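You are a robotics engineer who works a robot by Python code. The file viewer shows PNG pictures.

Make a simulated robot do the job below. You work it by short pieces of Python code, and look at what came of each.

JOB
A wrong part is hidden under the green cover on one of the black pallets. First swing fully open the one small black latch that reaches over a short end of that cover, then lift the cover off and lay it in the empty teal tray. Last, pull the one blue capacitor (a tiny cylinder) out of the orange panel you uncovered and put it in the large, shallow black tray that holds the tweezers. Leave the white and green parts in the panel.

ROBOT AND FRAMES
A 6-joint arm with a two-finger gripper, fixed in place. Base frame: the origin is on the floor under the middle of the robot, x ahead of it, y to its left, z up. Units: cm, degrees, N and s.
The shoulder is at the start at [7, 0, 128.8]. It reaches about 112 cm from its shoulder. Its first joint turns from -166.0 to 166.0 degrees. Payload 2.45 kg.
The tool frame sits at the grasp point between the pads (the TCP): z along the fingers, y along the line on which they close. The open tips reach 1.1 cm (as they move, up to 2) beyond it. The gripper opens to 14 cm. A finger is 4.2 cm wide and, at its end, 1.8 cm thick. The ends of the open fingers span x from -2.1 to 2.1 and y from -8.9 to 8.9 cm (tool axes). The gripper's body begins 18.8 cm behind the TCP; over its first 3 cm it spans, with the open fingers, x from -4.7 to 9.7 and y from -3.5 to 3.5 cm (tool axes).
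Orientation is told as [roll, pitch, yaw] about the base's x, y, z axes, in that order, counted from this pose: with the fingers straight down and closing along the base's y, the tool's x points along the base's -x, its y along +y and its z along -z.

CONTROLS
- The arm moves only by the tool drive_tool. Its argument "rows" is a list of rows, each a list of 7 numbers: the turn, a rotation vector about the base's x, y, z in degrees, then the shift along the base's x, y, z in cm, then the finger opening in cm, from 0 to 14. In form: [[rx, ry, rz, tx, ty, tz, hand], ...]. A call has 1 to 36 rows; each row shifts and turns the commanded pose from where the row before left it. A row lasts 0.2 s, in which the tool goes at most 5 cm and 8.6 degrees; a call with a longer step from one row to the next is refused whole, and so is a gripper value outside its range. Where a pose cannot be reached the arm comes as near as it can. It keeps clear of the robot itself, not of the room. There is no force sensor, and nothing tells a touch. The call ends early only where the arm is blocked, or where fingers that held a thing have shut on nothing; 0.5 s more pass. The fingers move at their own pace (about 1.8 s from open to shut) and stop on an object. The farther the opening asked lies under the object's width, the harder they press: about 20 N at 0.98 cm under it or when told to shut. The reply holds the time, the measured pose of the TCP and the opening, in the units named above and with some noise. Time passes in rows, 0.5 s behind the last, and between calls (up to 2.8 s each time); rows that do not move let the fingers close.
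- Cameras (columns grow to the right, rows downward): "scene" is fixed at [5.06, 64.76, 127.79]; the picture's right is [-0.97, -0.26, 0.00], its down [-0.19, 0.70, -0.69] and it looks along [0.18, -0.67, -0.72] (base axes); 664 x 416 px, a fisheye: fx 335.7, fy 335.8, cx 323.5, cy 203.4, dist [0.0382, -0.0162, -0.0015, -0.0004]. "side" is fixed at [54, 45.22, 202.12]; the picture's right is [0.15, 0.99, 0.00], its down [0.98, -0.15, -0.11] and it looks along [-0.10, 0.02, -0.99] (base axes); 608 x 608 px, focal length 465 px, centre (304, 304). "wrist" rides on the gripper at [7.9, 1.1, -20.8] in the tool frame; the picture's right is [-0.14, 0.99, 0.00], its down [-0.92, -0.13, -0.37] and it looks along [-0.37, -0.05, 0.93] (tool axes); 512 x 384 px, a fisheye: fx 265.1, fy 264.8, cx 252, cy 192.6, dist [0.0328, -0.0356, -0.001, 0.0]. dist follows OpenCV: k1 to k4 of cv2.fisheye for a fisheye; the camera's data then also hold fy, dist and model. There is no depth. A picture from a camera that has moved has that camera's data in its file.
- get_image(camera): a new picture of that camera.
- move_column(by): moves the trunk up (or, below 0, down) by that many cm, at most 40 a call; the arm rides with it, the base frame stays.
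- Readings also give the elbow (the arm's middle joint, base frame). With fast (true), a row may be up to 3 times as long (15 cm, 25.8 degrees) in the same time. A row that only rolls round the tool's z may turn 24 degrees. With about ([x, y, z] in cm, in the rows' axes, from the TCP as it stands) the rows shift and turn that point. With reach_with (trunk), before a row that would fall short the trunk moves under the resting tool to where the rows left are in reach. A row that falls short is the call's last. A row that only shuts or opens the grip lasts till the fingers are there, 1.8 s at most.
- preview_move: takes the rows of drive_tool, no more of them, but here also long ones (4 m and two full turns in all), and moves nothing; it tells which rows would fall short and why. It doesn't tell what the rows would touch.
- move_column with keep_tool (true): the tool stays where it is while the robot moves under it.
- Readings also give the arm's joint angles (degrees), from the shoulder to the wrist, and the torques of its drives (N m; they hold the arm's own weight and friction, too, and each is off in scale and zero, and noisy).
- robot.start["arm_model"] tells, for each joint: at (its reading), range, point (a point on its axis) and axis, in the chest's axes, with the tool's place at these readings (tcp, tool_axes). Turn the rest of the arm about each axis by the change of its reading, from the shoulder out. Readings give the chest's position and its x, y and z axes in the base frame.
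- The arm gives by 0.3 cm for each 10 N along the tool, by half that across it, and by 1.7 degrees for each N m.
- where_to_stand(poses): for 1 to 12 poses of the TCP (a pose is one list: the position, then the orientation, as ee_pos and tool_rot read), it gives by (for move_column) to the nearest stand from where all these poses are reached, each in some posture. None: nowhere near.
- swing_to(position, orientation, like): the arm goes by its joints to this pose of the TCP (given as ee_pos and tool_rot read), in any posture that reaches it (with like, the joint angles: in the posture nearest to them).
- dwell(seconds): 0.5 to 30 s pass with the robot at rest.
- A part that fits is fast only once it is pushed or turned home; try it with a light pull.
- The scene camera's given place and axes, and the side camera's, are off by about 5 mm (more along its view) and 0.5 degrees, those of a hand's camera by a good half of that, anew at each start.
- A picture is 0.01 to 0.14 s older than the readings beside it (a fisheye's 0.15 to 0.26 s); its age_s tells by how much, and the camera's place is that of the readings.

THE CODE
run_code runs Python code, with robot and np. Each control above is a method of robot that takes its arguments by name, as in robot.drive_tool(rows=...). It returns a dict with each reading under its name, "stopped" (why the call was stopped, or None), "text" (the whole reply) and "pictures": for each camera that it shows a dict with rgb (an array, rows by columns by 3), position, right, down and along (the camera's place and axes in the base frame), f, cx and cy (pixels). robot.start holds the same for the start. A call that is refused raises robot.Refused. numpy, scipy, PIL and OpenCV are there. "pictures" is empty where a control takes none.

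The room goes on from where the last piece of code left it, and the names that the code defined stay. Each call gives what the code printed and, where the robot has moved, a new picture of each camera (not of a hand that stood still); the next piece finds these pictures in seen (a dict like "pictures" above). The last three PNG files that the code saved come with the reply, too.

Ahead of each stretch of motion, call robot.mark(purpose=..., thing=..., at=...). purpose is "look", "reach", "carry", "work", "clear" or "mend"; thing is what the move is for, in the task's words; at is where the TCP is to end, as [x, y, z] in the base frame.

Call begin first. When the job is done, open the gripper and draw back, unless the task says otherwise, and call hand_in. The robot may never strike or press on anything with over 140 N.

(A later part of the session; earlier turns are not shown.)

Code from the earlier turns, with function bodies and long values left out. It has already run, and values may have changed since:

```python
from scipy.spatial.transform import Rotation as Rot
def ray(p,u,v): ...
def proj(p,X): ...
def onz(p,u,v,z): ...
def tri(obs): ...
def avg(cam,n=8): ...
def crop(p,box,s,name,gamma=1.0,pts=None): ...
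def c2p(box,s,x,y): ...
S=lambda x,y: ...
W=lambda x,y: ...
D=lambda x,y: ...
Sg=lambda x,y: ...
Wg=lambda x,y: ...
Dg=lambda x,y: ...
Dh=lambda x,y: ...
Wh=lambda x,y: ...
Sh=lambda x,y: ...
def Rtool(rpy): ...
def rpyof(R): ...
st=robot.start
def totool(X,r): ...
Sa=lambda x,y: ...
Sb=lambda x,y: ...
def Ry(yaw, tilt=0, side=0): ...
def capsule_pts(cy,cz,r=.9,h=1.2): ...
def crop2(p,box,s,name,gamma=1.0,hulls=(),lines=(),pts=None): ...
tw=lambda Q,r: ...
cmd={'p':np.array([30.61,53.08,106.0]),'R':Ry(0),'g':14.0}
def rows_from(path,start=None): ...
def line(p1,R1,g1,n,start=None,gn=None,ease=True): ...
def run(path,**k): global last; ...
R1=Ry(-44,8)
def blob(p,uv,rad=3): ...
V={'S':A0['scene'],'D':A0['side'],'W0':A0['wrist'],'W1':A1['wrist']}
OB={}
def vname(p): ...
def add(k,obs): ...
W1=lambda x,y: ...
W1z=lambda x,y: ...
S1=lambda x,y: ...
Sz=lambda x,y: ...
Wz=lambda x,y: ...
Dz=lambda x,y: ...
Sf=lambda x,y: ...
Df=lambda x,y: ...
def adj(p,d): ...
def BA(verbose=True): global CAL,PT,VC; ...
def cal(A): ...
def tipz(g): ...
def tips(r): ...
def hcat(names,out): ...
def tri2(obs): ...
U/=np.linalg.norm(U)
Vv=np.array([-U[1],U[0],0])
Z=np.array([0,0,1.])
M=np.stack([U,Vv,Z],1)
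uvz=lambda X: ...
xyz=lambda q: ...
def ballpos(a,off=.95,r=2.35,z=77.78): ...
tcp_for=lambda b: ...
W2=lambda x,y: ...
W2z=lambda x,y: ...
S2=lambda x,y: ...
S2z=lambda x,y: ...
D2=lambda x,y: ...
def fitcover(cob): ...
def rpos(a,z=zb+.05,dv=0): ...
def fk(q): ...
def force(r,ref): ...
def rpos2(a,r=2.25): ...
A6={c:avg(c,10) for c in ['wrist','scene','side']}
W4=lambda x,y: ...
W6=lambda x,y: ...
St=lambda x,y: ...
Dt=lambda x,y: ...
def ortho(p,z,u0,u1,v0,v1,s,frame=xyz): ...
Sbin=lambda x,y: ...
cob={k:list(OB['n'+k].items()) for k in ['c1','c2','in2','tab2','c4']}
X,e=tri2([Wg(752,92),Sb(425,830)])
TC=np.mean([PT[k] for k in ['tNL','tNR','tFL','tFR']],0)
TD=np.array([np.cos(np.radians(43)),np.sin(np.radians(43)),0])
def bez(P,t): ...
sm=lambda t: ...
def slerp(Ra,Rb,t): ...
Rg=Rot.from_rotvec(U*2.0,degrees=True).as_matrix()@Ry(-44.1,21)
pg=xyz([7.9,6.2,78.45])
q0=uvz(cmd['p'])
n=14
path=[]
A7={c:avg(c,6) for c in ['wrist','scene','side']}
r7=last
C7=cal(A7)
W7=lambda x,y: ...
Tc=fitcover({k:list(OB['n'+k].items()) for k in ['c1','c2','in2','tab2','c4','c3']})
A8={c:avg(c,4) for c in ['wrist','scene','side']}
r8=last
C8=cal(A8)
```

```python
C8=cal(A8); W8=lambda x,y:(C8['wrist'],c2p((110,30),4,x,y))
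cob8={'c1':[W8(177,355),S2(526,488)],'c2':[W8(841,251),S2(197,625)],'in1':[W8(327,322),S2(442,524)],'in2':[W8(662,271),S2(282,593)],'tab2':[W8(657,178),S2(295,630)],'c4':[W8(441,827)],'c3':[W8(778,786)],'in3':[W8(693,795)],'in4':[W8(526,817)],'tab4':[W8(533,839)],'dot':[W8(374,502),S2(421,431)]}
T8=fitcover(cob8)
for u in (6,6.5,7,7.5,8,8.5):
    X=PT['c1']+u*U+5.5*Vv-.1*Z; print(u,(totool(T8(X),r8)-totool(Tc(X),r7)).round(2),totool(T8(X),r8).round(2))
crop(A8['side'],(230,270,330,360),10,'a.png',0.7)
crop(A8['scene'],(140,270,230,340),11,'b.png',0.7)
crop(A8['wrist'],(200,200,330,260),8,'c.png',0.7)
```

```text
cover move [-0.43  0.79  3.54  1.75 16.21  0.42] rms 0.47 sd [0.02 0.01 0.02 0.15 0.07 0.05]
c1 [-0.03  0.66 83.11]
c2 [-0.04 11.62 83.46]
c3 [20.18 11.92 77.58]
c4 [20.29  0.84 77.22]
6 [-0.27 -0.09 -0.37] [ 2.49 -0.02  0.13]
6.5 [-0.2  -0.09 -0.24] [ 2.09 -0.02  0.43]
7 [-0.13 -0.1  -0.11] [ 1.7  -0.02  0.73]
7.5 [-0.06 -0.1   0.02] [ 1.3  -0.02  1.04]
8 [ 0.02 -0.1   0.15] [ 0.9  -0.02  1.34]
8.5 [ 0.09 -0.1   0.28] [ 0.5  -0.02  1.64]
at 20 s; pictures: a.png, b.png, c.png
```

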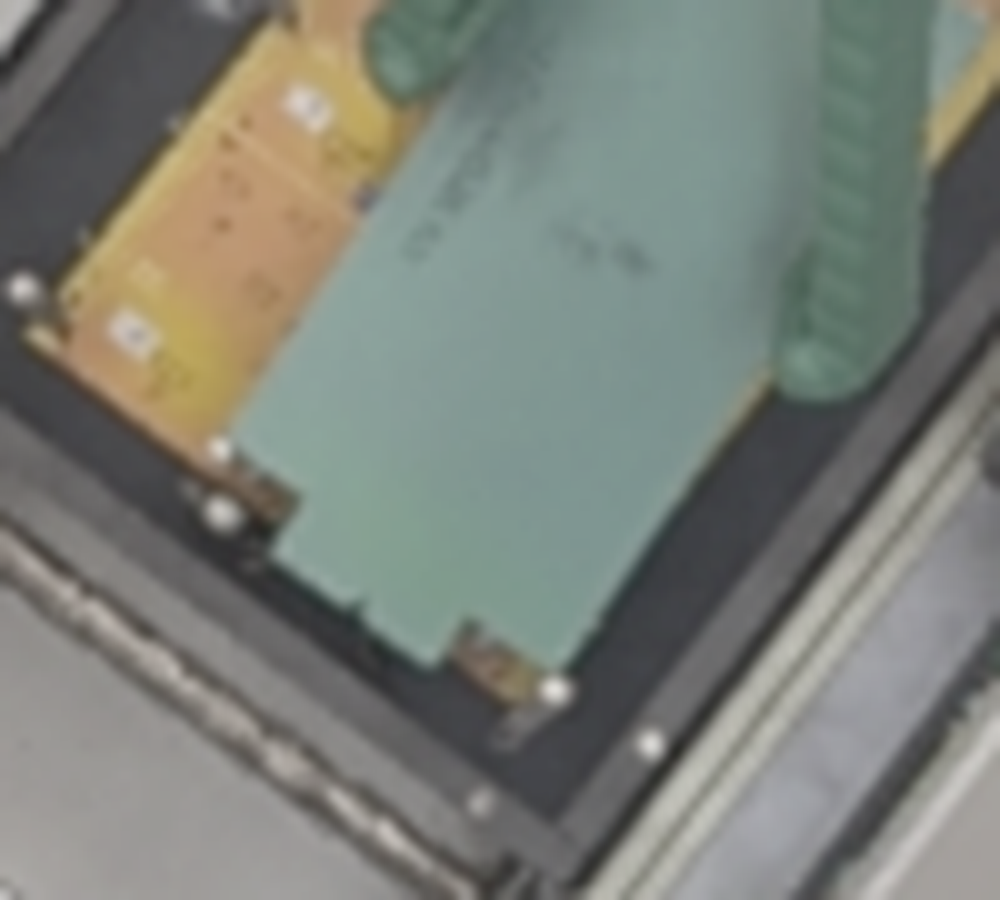

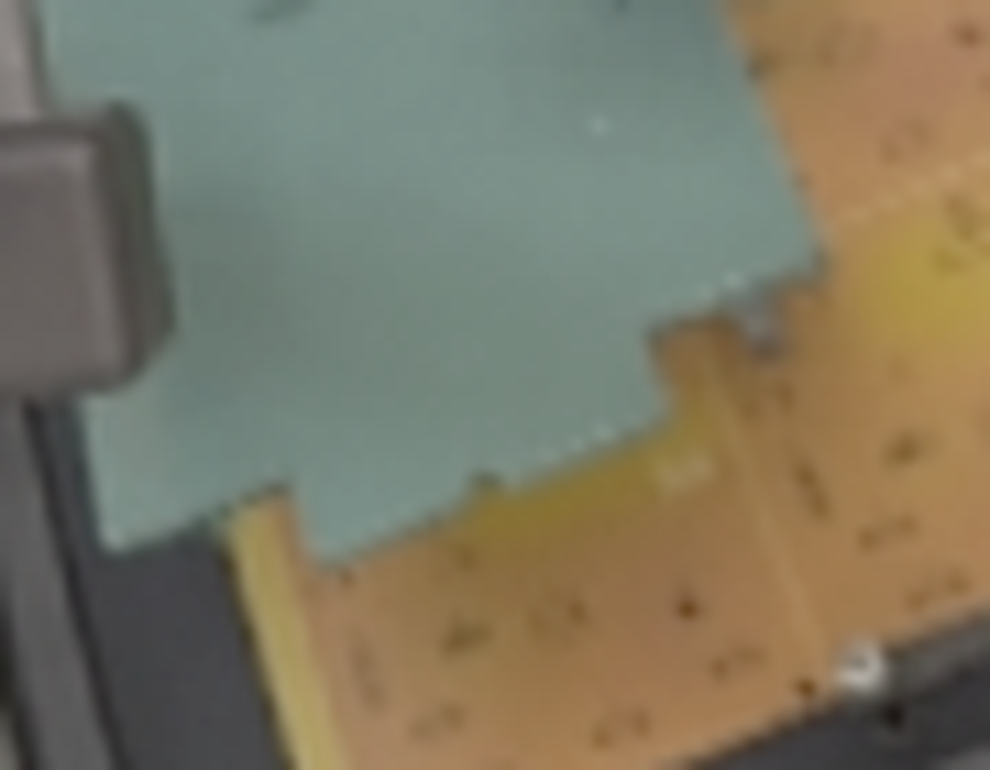

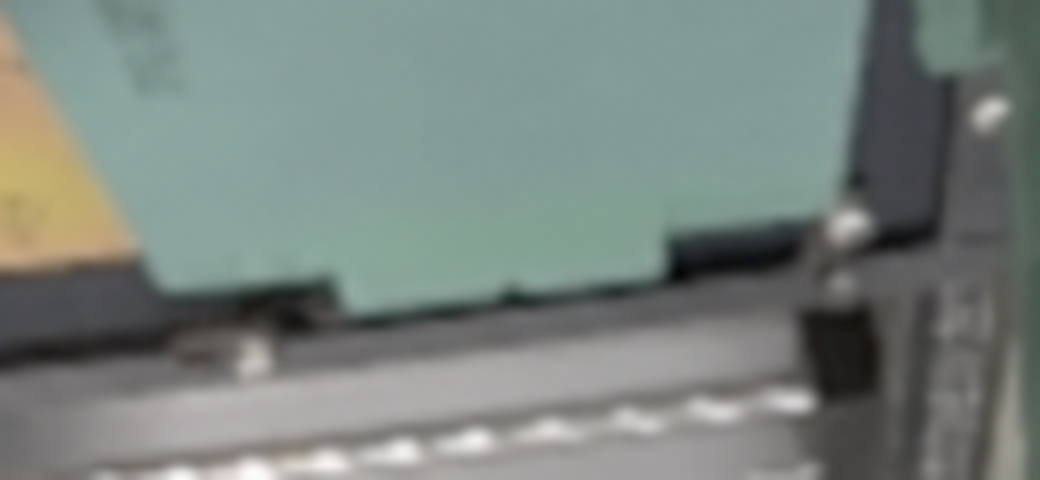

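```python
Rb=Ry(-44.1,21); pb=xyz([7.9,5.62,78.27]); q0=uvz(cmd['p']); n=8
path=[(xyz([7.9,q0[1]+(5.62-q0[1])*sm(i/4),q0[2]+(78.27-q0[2])*sm(i/n)]),slerp(Rg,Rb,sm(i/6)),9.9) for i in range(1,n+1)]
robot.mark(purpose='mend',thing='green cover',at=[float(x) for x in pb])
run(path)
print(force(last,r7).round(1))
A9={c:avg(c,3) for c in ['wrist']}; r9=last; C9=cal(A9)
def outl(du,dv,z): return [xyz([u+du,v+dv,z]) for u,v in [(0,0),(0,2.75),(-1.8,2.75),(-1.8,8.25),(0,8.25),(0,11),(3,11),(7,11),(14,11),(21.15,11),(21.15,8.25),(22.95,8.25),(22.95,2.75),(21.15,2.75),(21.15,0),(14,0),(7,0),(3,0),(0,0)]]
crop2(C9['wrist'],(110,30,410,290),4,'a.png',.8,tips(r9),[outl(-.44,.2,76.8)])
```

```text
None | cmd [36.3  44.4  78.27] [  0.  -21.  -44.1]
time: 21.8
ee_pos: [36.37, 44.45, 78.21]
tool_rot: [0.3, -21.1, -44.2]
grip_width: 11.03
joint angles: [-68.2, 64.9, 0.0, 94.9, -36.8, 34.0, 145.5]
joint torques: [-0.66, -31.82, -0.89, -5.0, -0.16, 0.41, 0.11]
elbow: [21.66, 36.55, 142.66]
joints allow a turn about the tool's z of: [20.0, -310.0]
trunk travel left (down, up): [-9.8, 13.2]
chest position: [3.92, -0.06, 128.71]
chest axes: [[1.0, 0.0, 0.0002], [0.0, 1.0, 0.0], [-0.0002, 0.0, 1.0]]
[-0.1 -0.1 -0.7]
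at 22 s; pictures: scene, wrist, side, a.png
```

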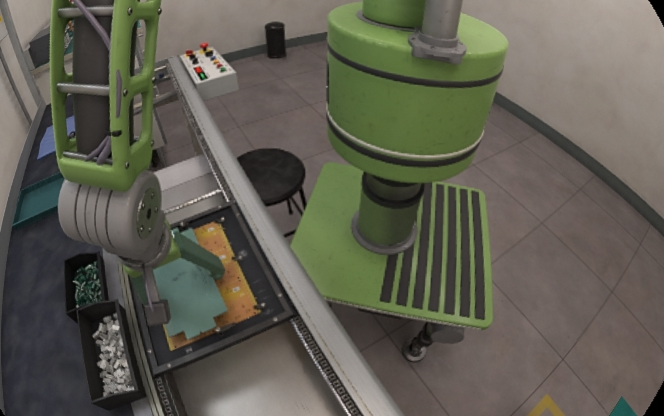

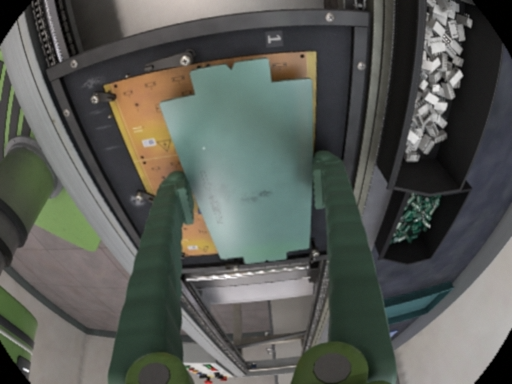

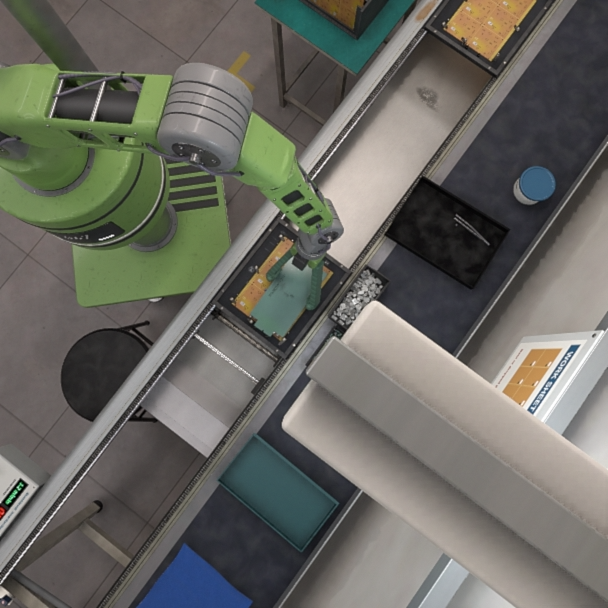

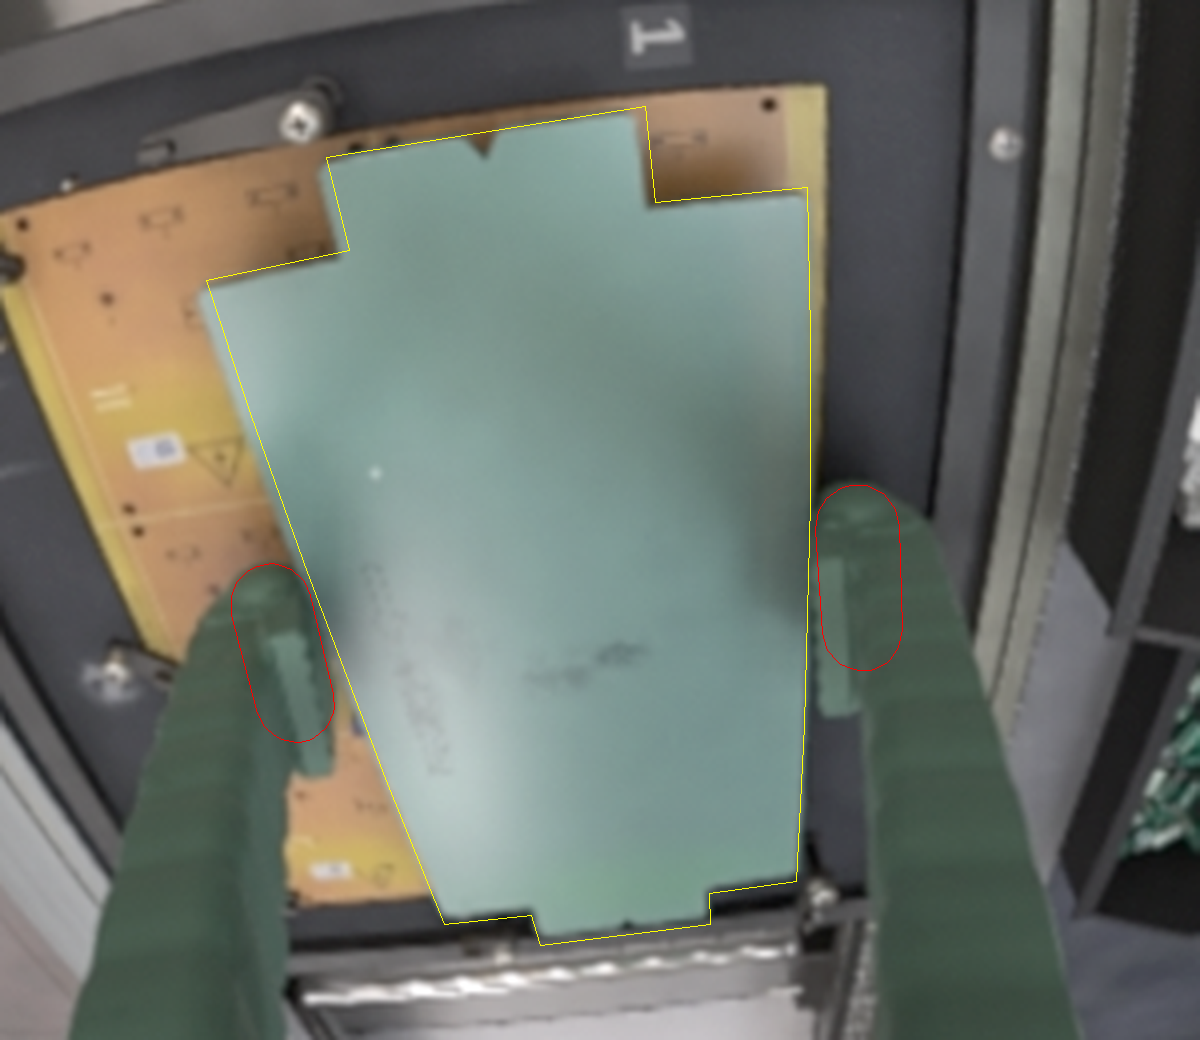

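```python
Rn=Ry(-44.1,-1.0); pn=xyz([2.3,5.62,77.9]); q0=uvz(cmd['p']); n=9
robot.mark(purpose='mend',thing='green cover',at=[float(x) for x in pn])
path=[(cmd['p'],cmd['R'],12.4)]+[(xyz(bez([q0,[6.5,5.62,78.9],[2.8,5.62,78.7],uvz(pn)],sm(i/n))),slerp(Rb,Rn,sm(i/(n-1))),12.4) for i in range(1,n+1)]
run(path)
A10={c:avg(c,4) for c in ['wrist','scene']}; r10=last; C10=cal(A10)
crop2(C10['wrist'],(110,70,410,330),4,'a.png',.8,tips(r10),[outl(-.44,.15,76.8)])
crop2(C10['scene'],(110,195,310,385),5,'b.png',.8,tips(r10),[outl(-.44,.15,76.8)])
```

```text
None | cmd [32.28 48.3  77.9 ] [ -0.    1.  -44.1]
time: 24.6
ee_pos: [32.48, 48.36, 77.79]
tool_rot: [0.1, 1.0, -43.9]
grip_width: 12.39
joint angles: [-61.8, 61.6, 0.0, 100.1, 3.0, 17.9, 102.9]
joint torques: [-0.45, -31.2, -0.9, -5.3, 0.08, 0.09, 0.05]
elbow: [25.11, 33.95, 145.13]
joints allow a turn about the tool's z of: [70.0, -270.0]
trunk travel left (down, up): [-9.8, 13.2]
chest position: [3.94, -0.04, 128.71]
chest axes: [[1.0, 0.0, 0.0], [0.0, 1.0, -0.0001], [0.0, 0.0001, 1.0]]
at 25 s; pictures: scene, wrist, side, a.png, b.png
```

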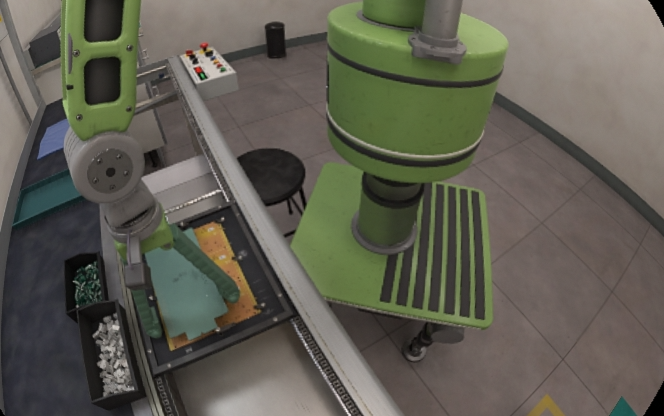

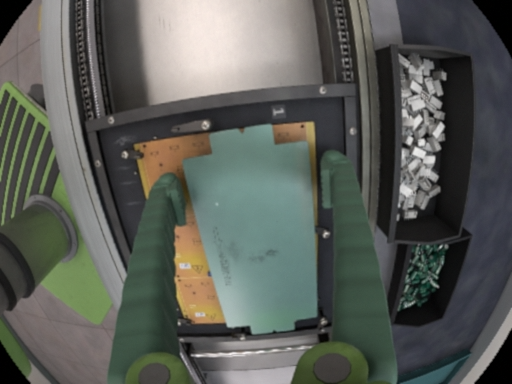

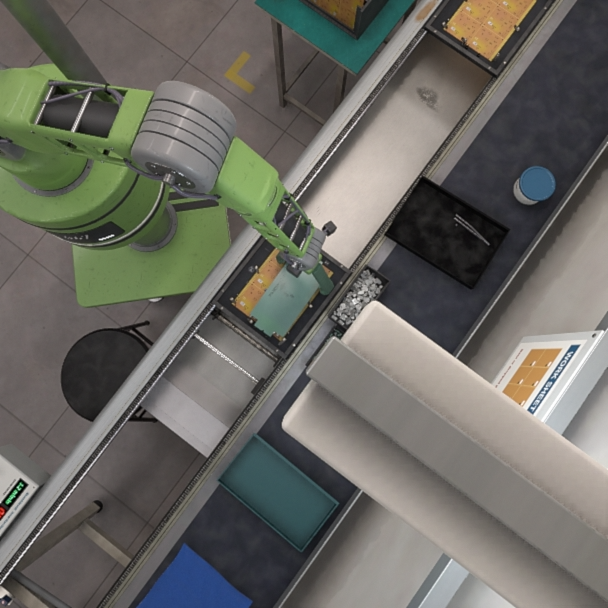

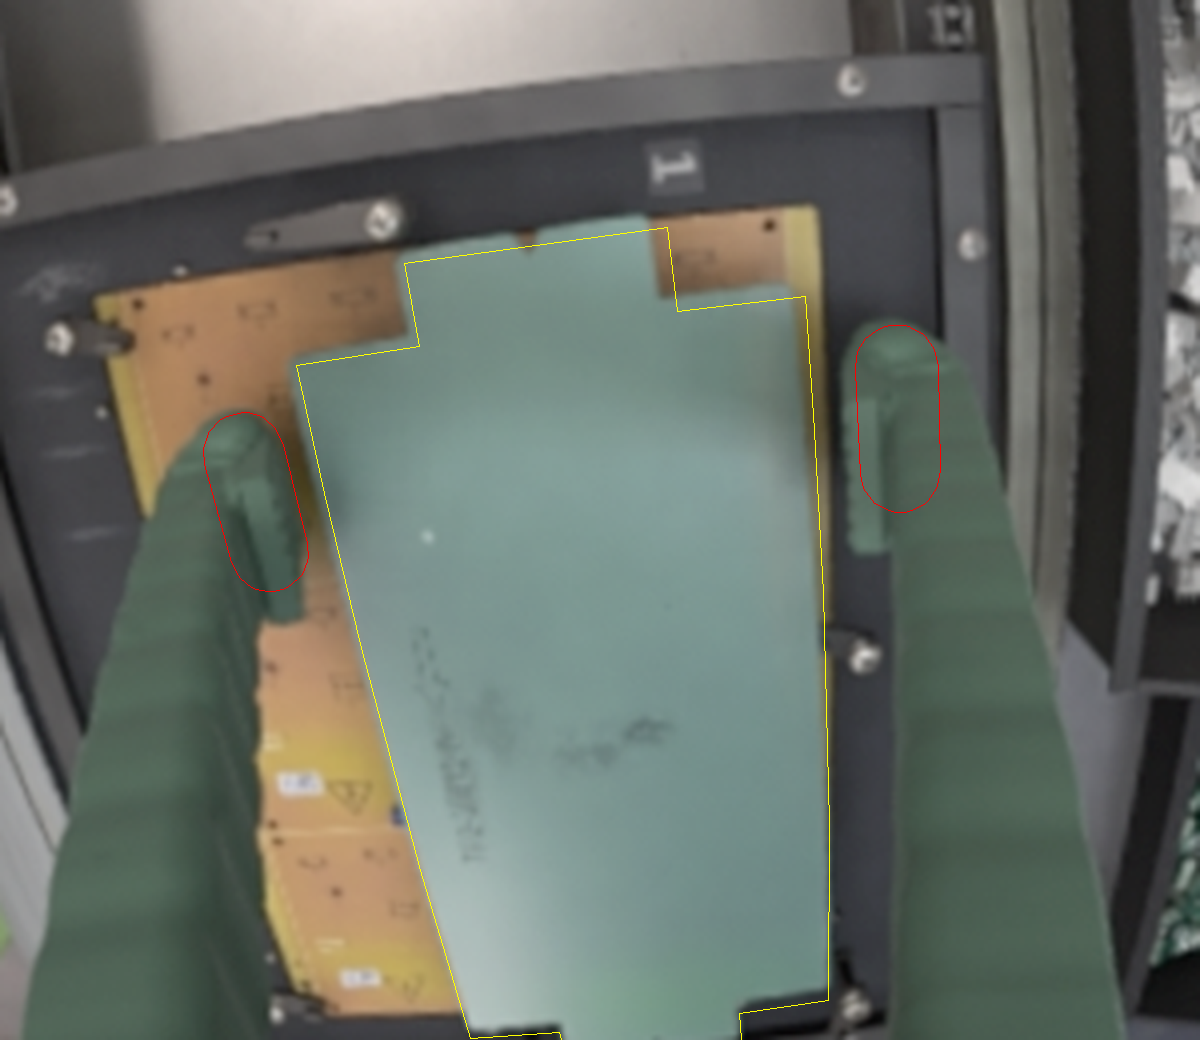

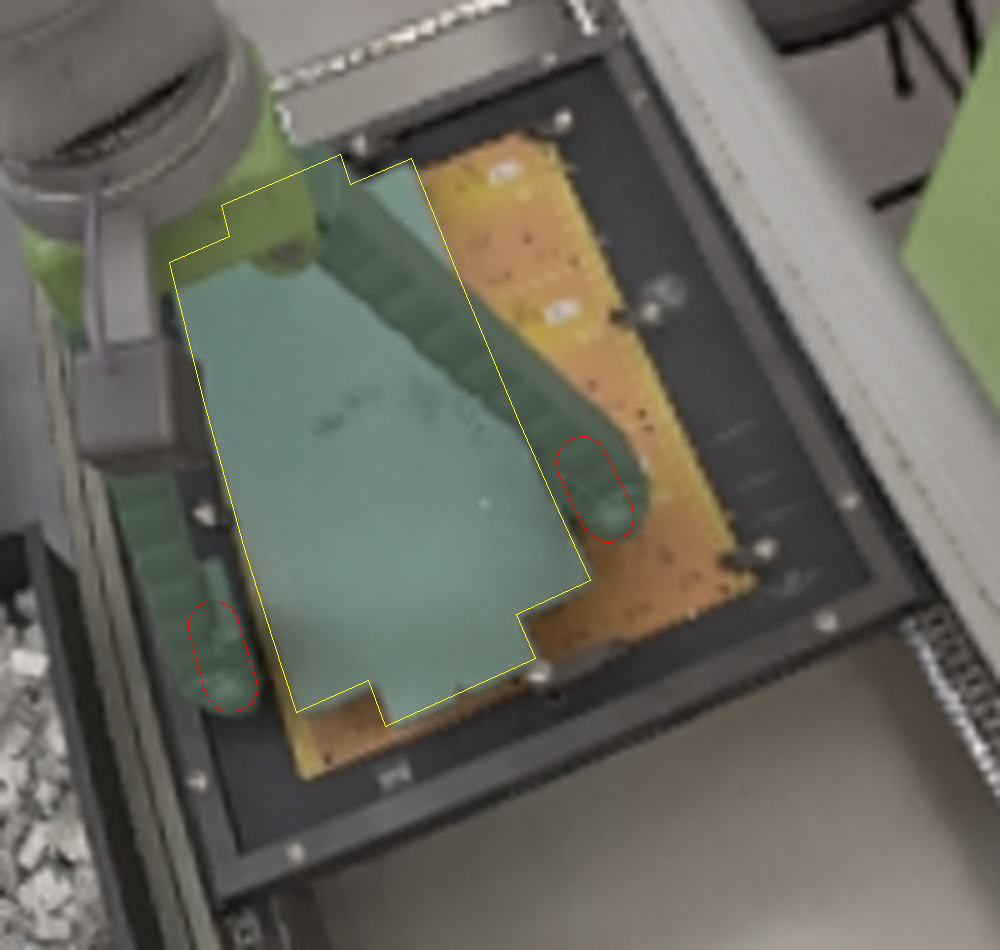

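```python
pn2=pn-0.15*Vv
robot.mark(purpose='reach',thing='green cover',at=[float(x) for x in pn2])
run([(pn2,Rn,9.7)]); r11=last; A11={'wrist':avg('wrist',3)}
if 10.3<last['grip_width']<11.5:
    robot.mark(purpose='carry',thing='green cover',at=[float(x) for x in pn2+3*Z])
    run(line(pn2+3*Z,Rn,9.7,7))
A12={c:avg(c,4) for c in ['wrist','scene']}; r12=last; C12=cal(A12)
crop2(C12['wrist'],(110,70,410,350),4,'a.png',.8,tips(r12),[outl(-.44,.1,79.8)])
crop2(C12['scene'],(110,195,310,385),5,'b.png',.8,tips(r12),[outl(-.44,.1,79.8)])
```

```text
None | cmd [32.18 48.19 77.9 ] [ -0.    1.  -44.1]
time: 25.4
ee_pos: [32.26, 48.26, 77.89]
tool_rot: [0.1, 1.0, -43.9]
grip_width: 11.04
joint angles: [-61.8, 61.5, 0.0, 100.4, 3.0, 17.7, 102.8]
joint torques: [-0.68, -31.0, -0.86, -4.85, -0.18, 0.0, 0.14]
elbow: [25.11, 33.95, 145.13]
joints allow a turn about the tool's z of: [70.0, -270.0]
trunk travel left (down, up): [-9.8, 13.2]
chest position: [3.94, -0.06, 128.71]
chest axes: [[1.0, 0.0, 0.0], [0.0, 1.0, 0.0], [0.0, 0.0, 1.0]]
None | cmd [32.18 48.19 80.9 ] [ -0.    1.  -44.1]
time: 27.2
ee_pos: [32.14, 48.2, 80.94]
tool_rot: [0.0, 0.8, -43.9]
grip_width: 11.04
joint angles: [-61.9, 57.7, 0.0, 102.2, 2.6, 20.0, 103.4]
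joint torques: [-0.67, -31.36, -0.9, -5.7, 0.03, 0.16, 0.06]
elbow: [24.31, 32.95, 147.68]
joints allow a turn about the tool's z of: [70.0, -270.0]
trunk travel left (down, up): [-9.8, 13.2]
chest position: [3.95, -0.07, 128.71]
chest axes: [[1.0, 0.0, -0.0001], [0.0, 1.0, 0.0001], [0.0001, -0.0001, 1.0]]
at 27 s; pictures: scene, wrist, side, a.png, b.png
```

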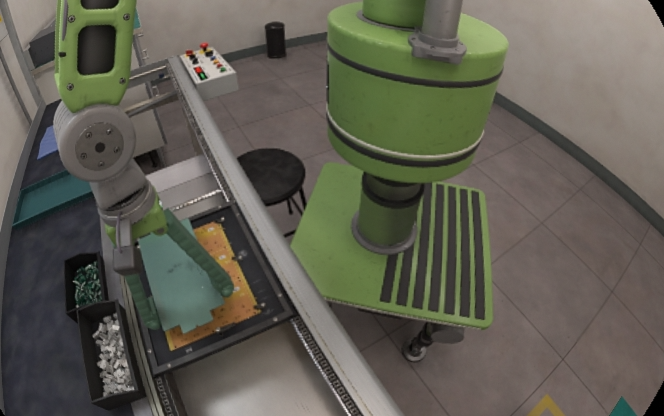

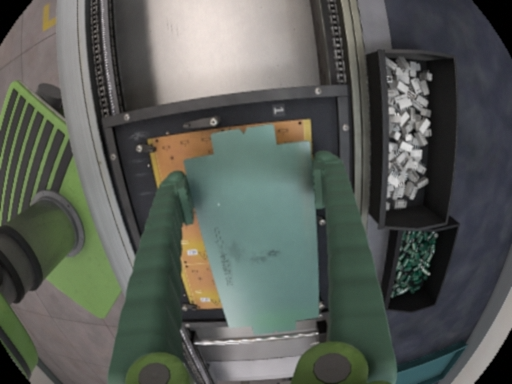

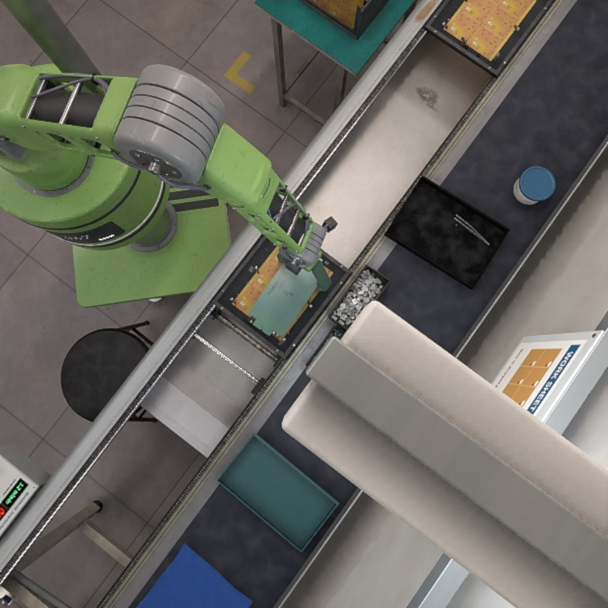

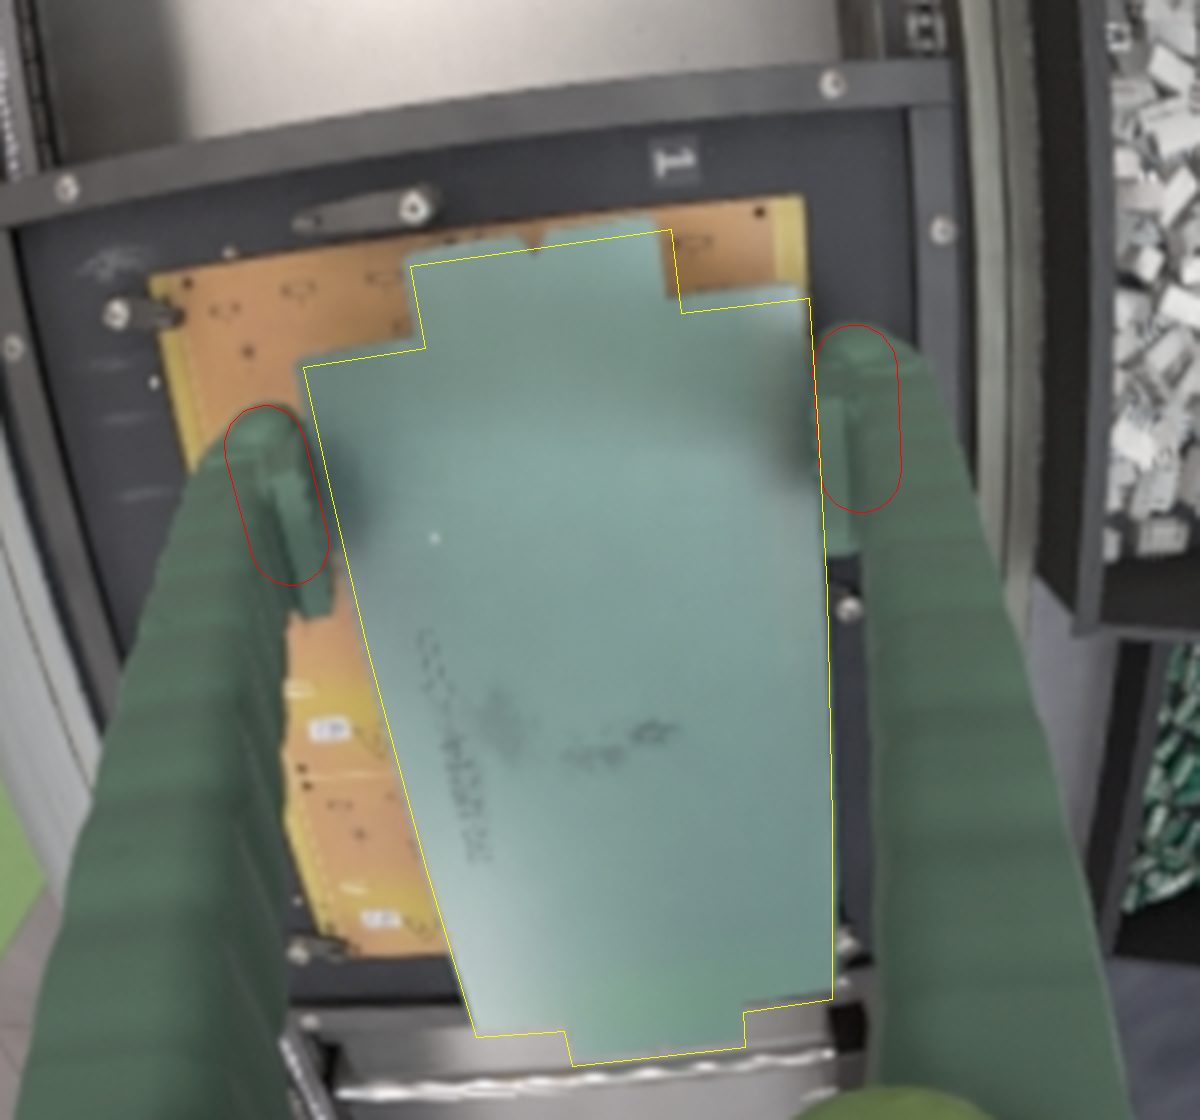

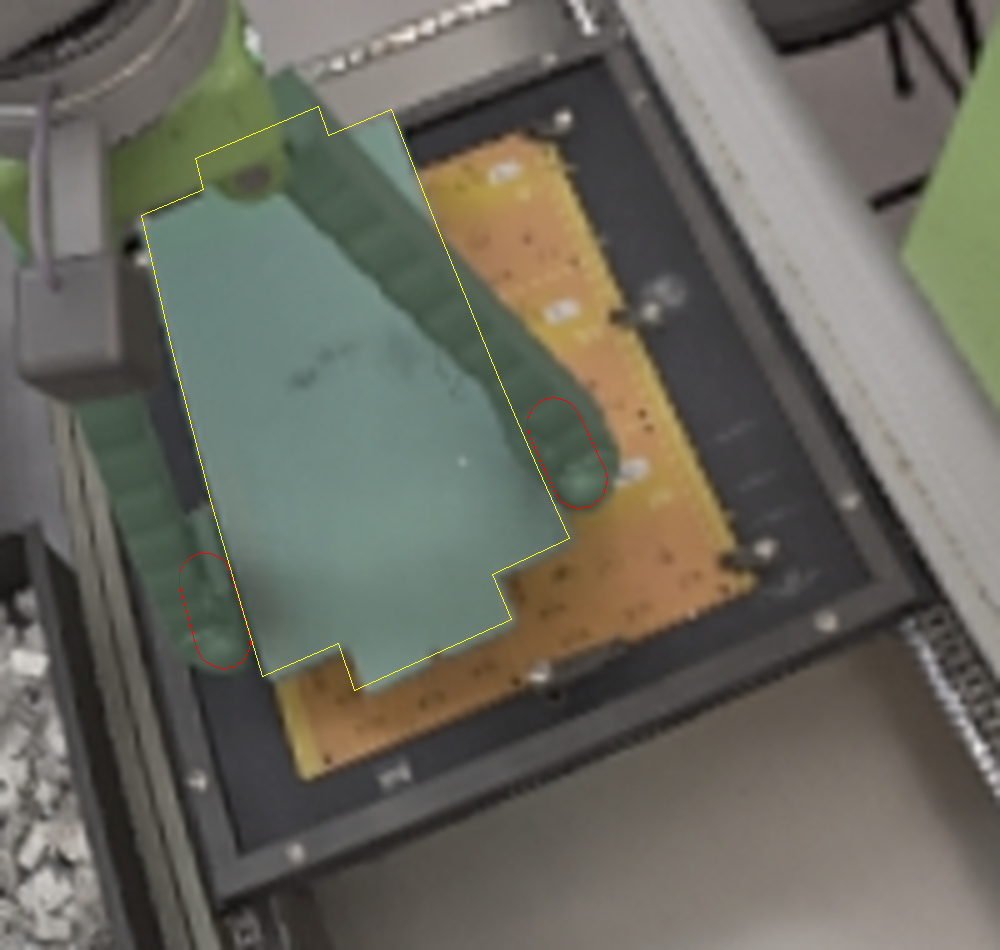

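```python
TC=np.mean([PT[k] for k in ['tNL','tNR','tFL','tFR']],0); print(TC)
ph=TC-8.5*TD; ph[2]=91.5; p0=cmd['p'].copy(); n=25; path=[]
for i in range(1,n+1):
    t=sm(i/n); w=sm((i-2)/(n-3))
    path.append((bez([p0,p0+3*U+8*Z,xyz([40,10,91.5]),ph],t),Ry(-44.1+87.1*w,-1+2*w),9.7))
t=robot.preview_move(rows=rows_from(path))['text']; print(t, np.abs(np.array(rows_from(path))).max(0))
if t.startswith('every'):
    robot.mark(purpose='carry',thing='green cover',at=[float(ph[0]),float(ph[1]),83.0])
    run(path)
    A13={c:avg(c,4) for c in ['wrist','scene','side']}; r13=last; C13=cal(A13)
    rim=[a+(b-a)*s for a,b in zip([PT[k] for k in ['tNL','tNR','tFR','tFL']],[PT[k] for k in ['tNR','tFR','tFL','tNL']]) for s in np.linspace(0,1,8)]
    crop2(C13['wrist'],(110,70,410,350),4,'a.png',.8,[],[rim])
    crop2(C13['scene'],(110,195,310,385),5,'b.png',.8)
```

```text
[88.38184401 32.92691371 77.88008414]
every row is in reach [0.05175453 0.13592809 5.9222737  3.70147405 1.88754516 0.87547028
 9.7       ]
None | cmd [82.17 27.13 91.5 ] [ 0. -1. 43.]
time: 32.8
ee_pos: [82.11, 27.09, 91.49]
tool_rot: [-0.1, -0.8, 42.8]
grip_width: 10.99
joint angles: [-19.8, 80.5, 0.0, 27.7, 0.2, 71.1, -23.1]
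joint torques: [-0.53, -40.83, -0.99, -11.64, -0.01, 0.07, 0.07]
elbow: [46.11, 13.87, 131.67]
joints allow a turn about the tool's z of: [190.0, -140.0]
trunk travel left (down, up): [-9.8, 13.2]
chest position: [3.95, -0.06, 128.71]
chest axes: [[1.0, 0.0, -0.0001], [0.0, 1.0, 0.0], [0.0001, 0.0, 1.0]]
at 33 s; pictures: scene, wrist, side, a.png, b.png
```

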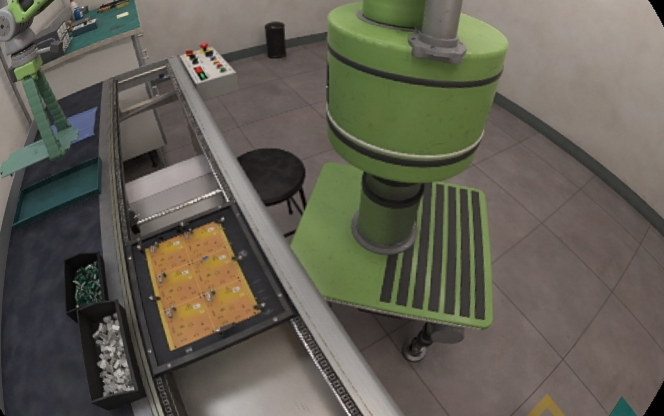

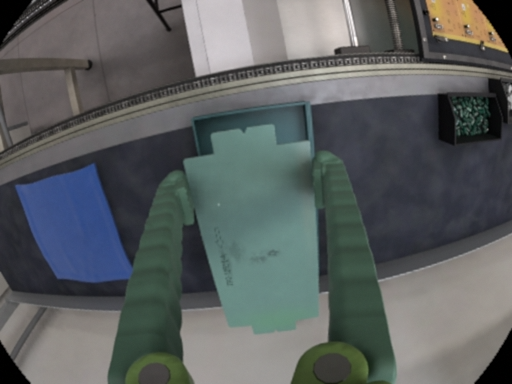

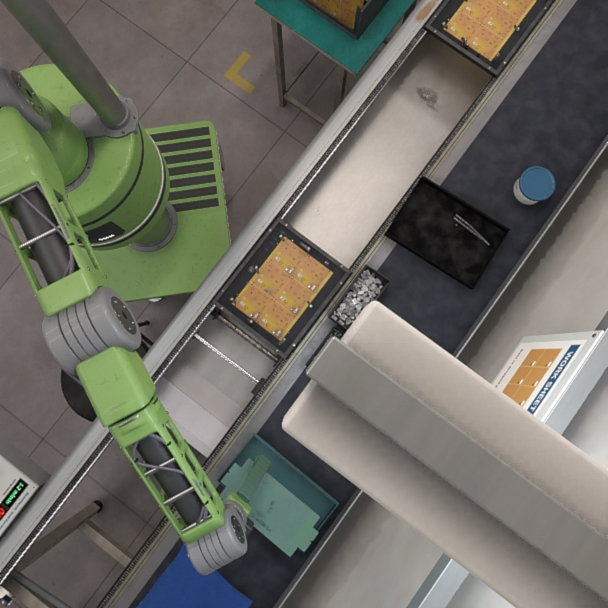

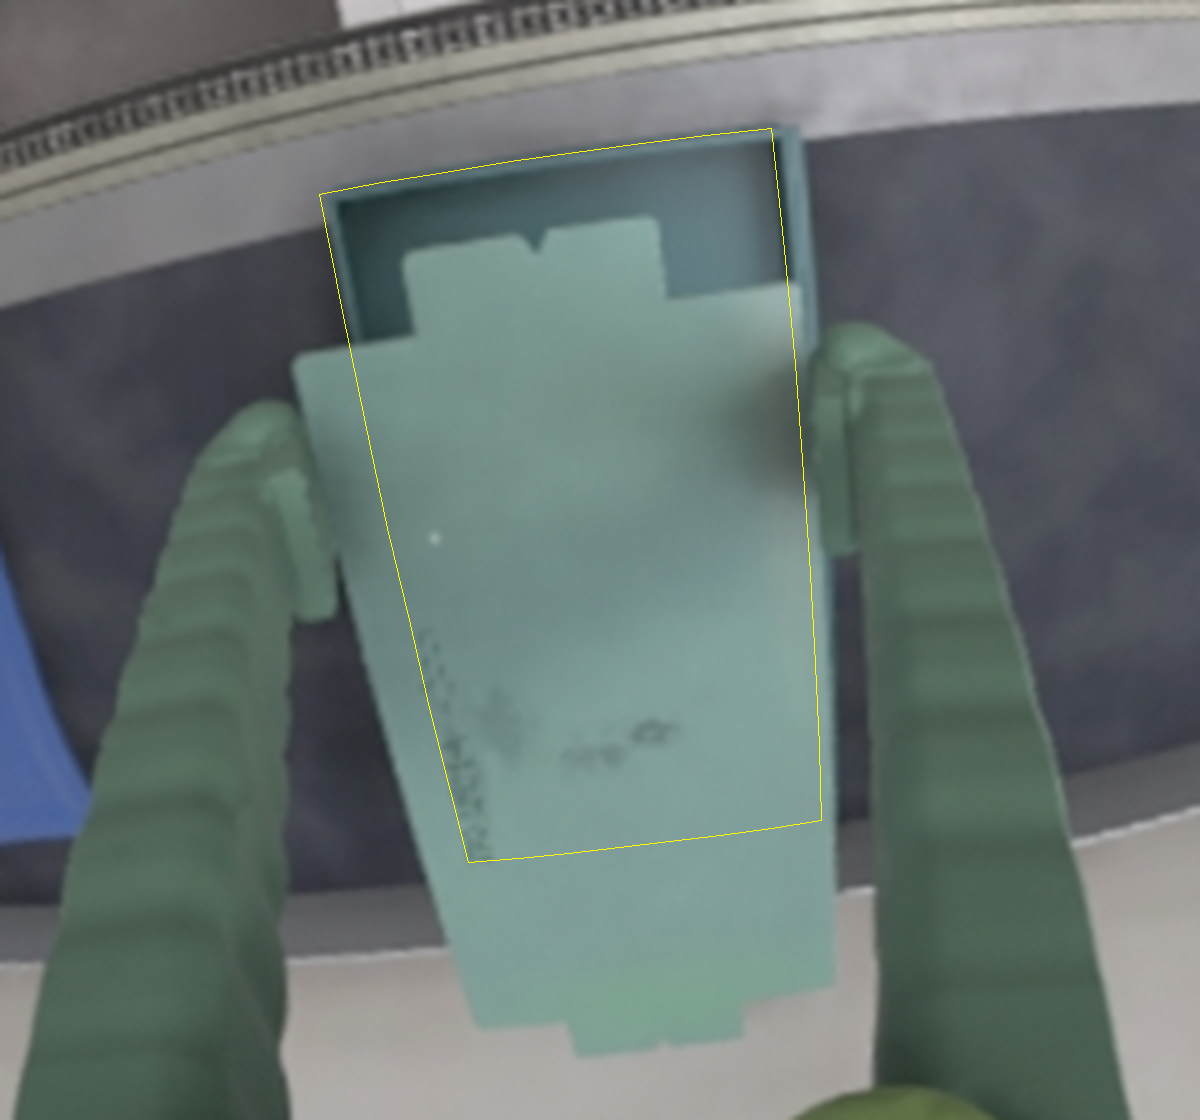

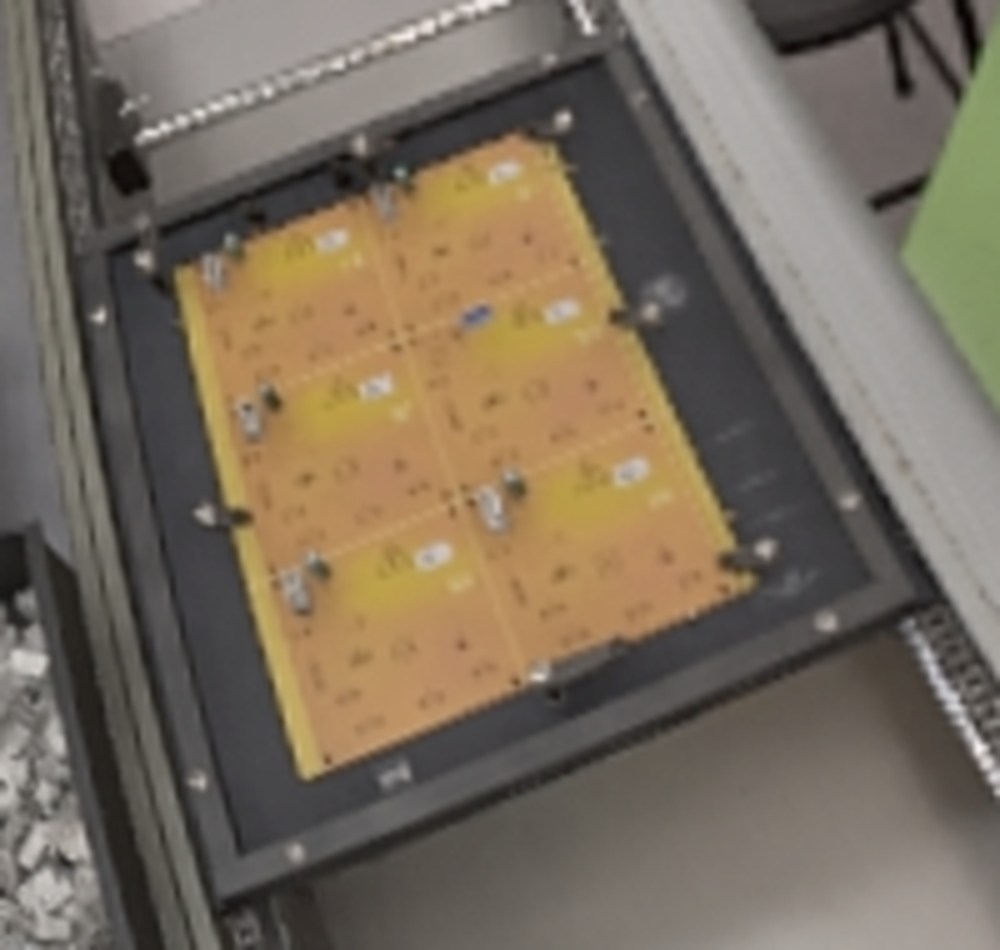

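```python
A13['scene']=avg('scene',12); A13['side']=avg('side',12)
robot.mark(purpose='carry',thing='green cover',at=[float(ph[0]),float(ph[1]),82.2])
last=robot.move_column(by=-9.3); print(last['text']); cmd['p']=cmd['p']-9.3*Z
A14={c:avg(c,5) for c in ['wrist','scene','side']}; r14=last; C14=cal(A14)
crop2(C14['wrist'],(150,80,360,230),5,'a.png',.7,[],[rim])
crop2(C14['scene'],(0,120,120,240),8,'b.png',.7,[],[rim])
crop(A13['wrist'],(180,90,330,170),7,'c.png',.7)
```

```text
time: 34.5
ee_pos: [82.24, 27.05, 82.25]
tool_rot: [-0.1, -0.8, 42.8]
grip_width: 10.99
joint angles: [-19.8, 80.5, 0.0, 27.5, 0.2, 71.1, -23.1]
joint torques: [-0.62, -40.37, -0.89, -11.49, -0.01, 0.01, 0.07]
elbow: [46.25, 14.0, 122.43]
trunk travel left (down, up): [-0.5, 22.5]
chest position: [4.01, 0.05, 119.52]
chest axes: [[1.0, 0.0, -0.0001], [0.0, 1.0, -0.0001], [0.0001, 0.0001, 1.0]]
at 34 s; pictures: scene, wrist, side, a.png, b.png, c.png
```

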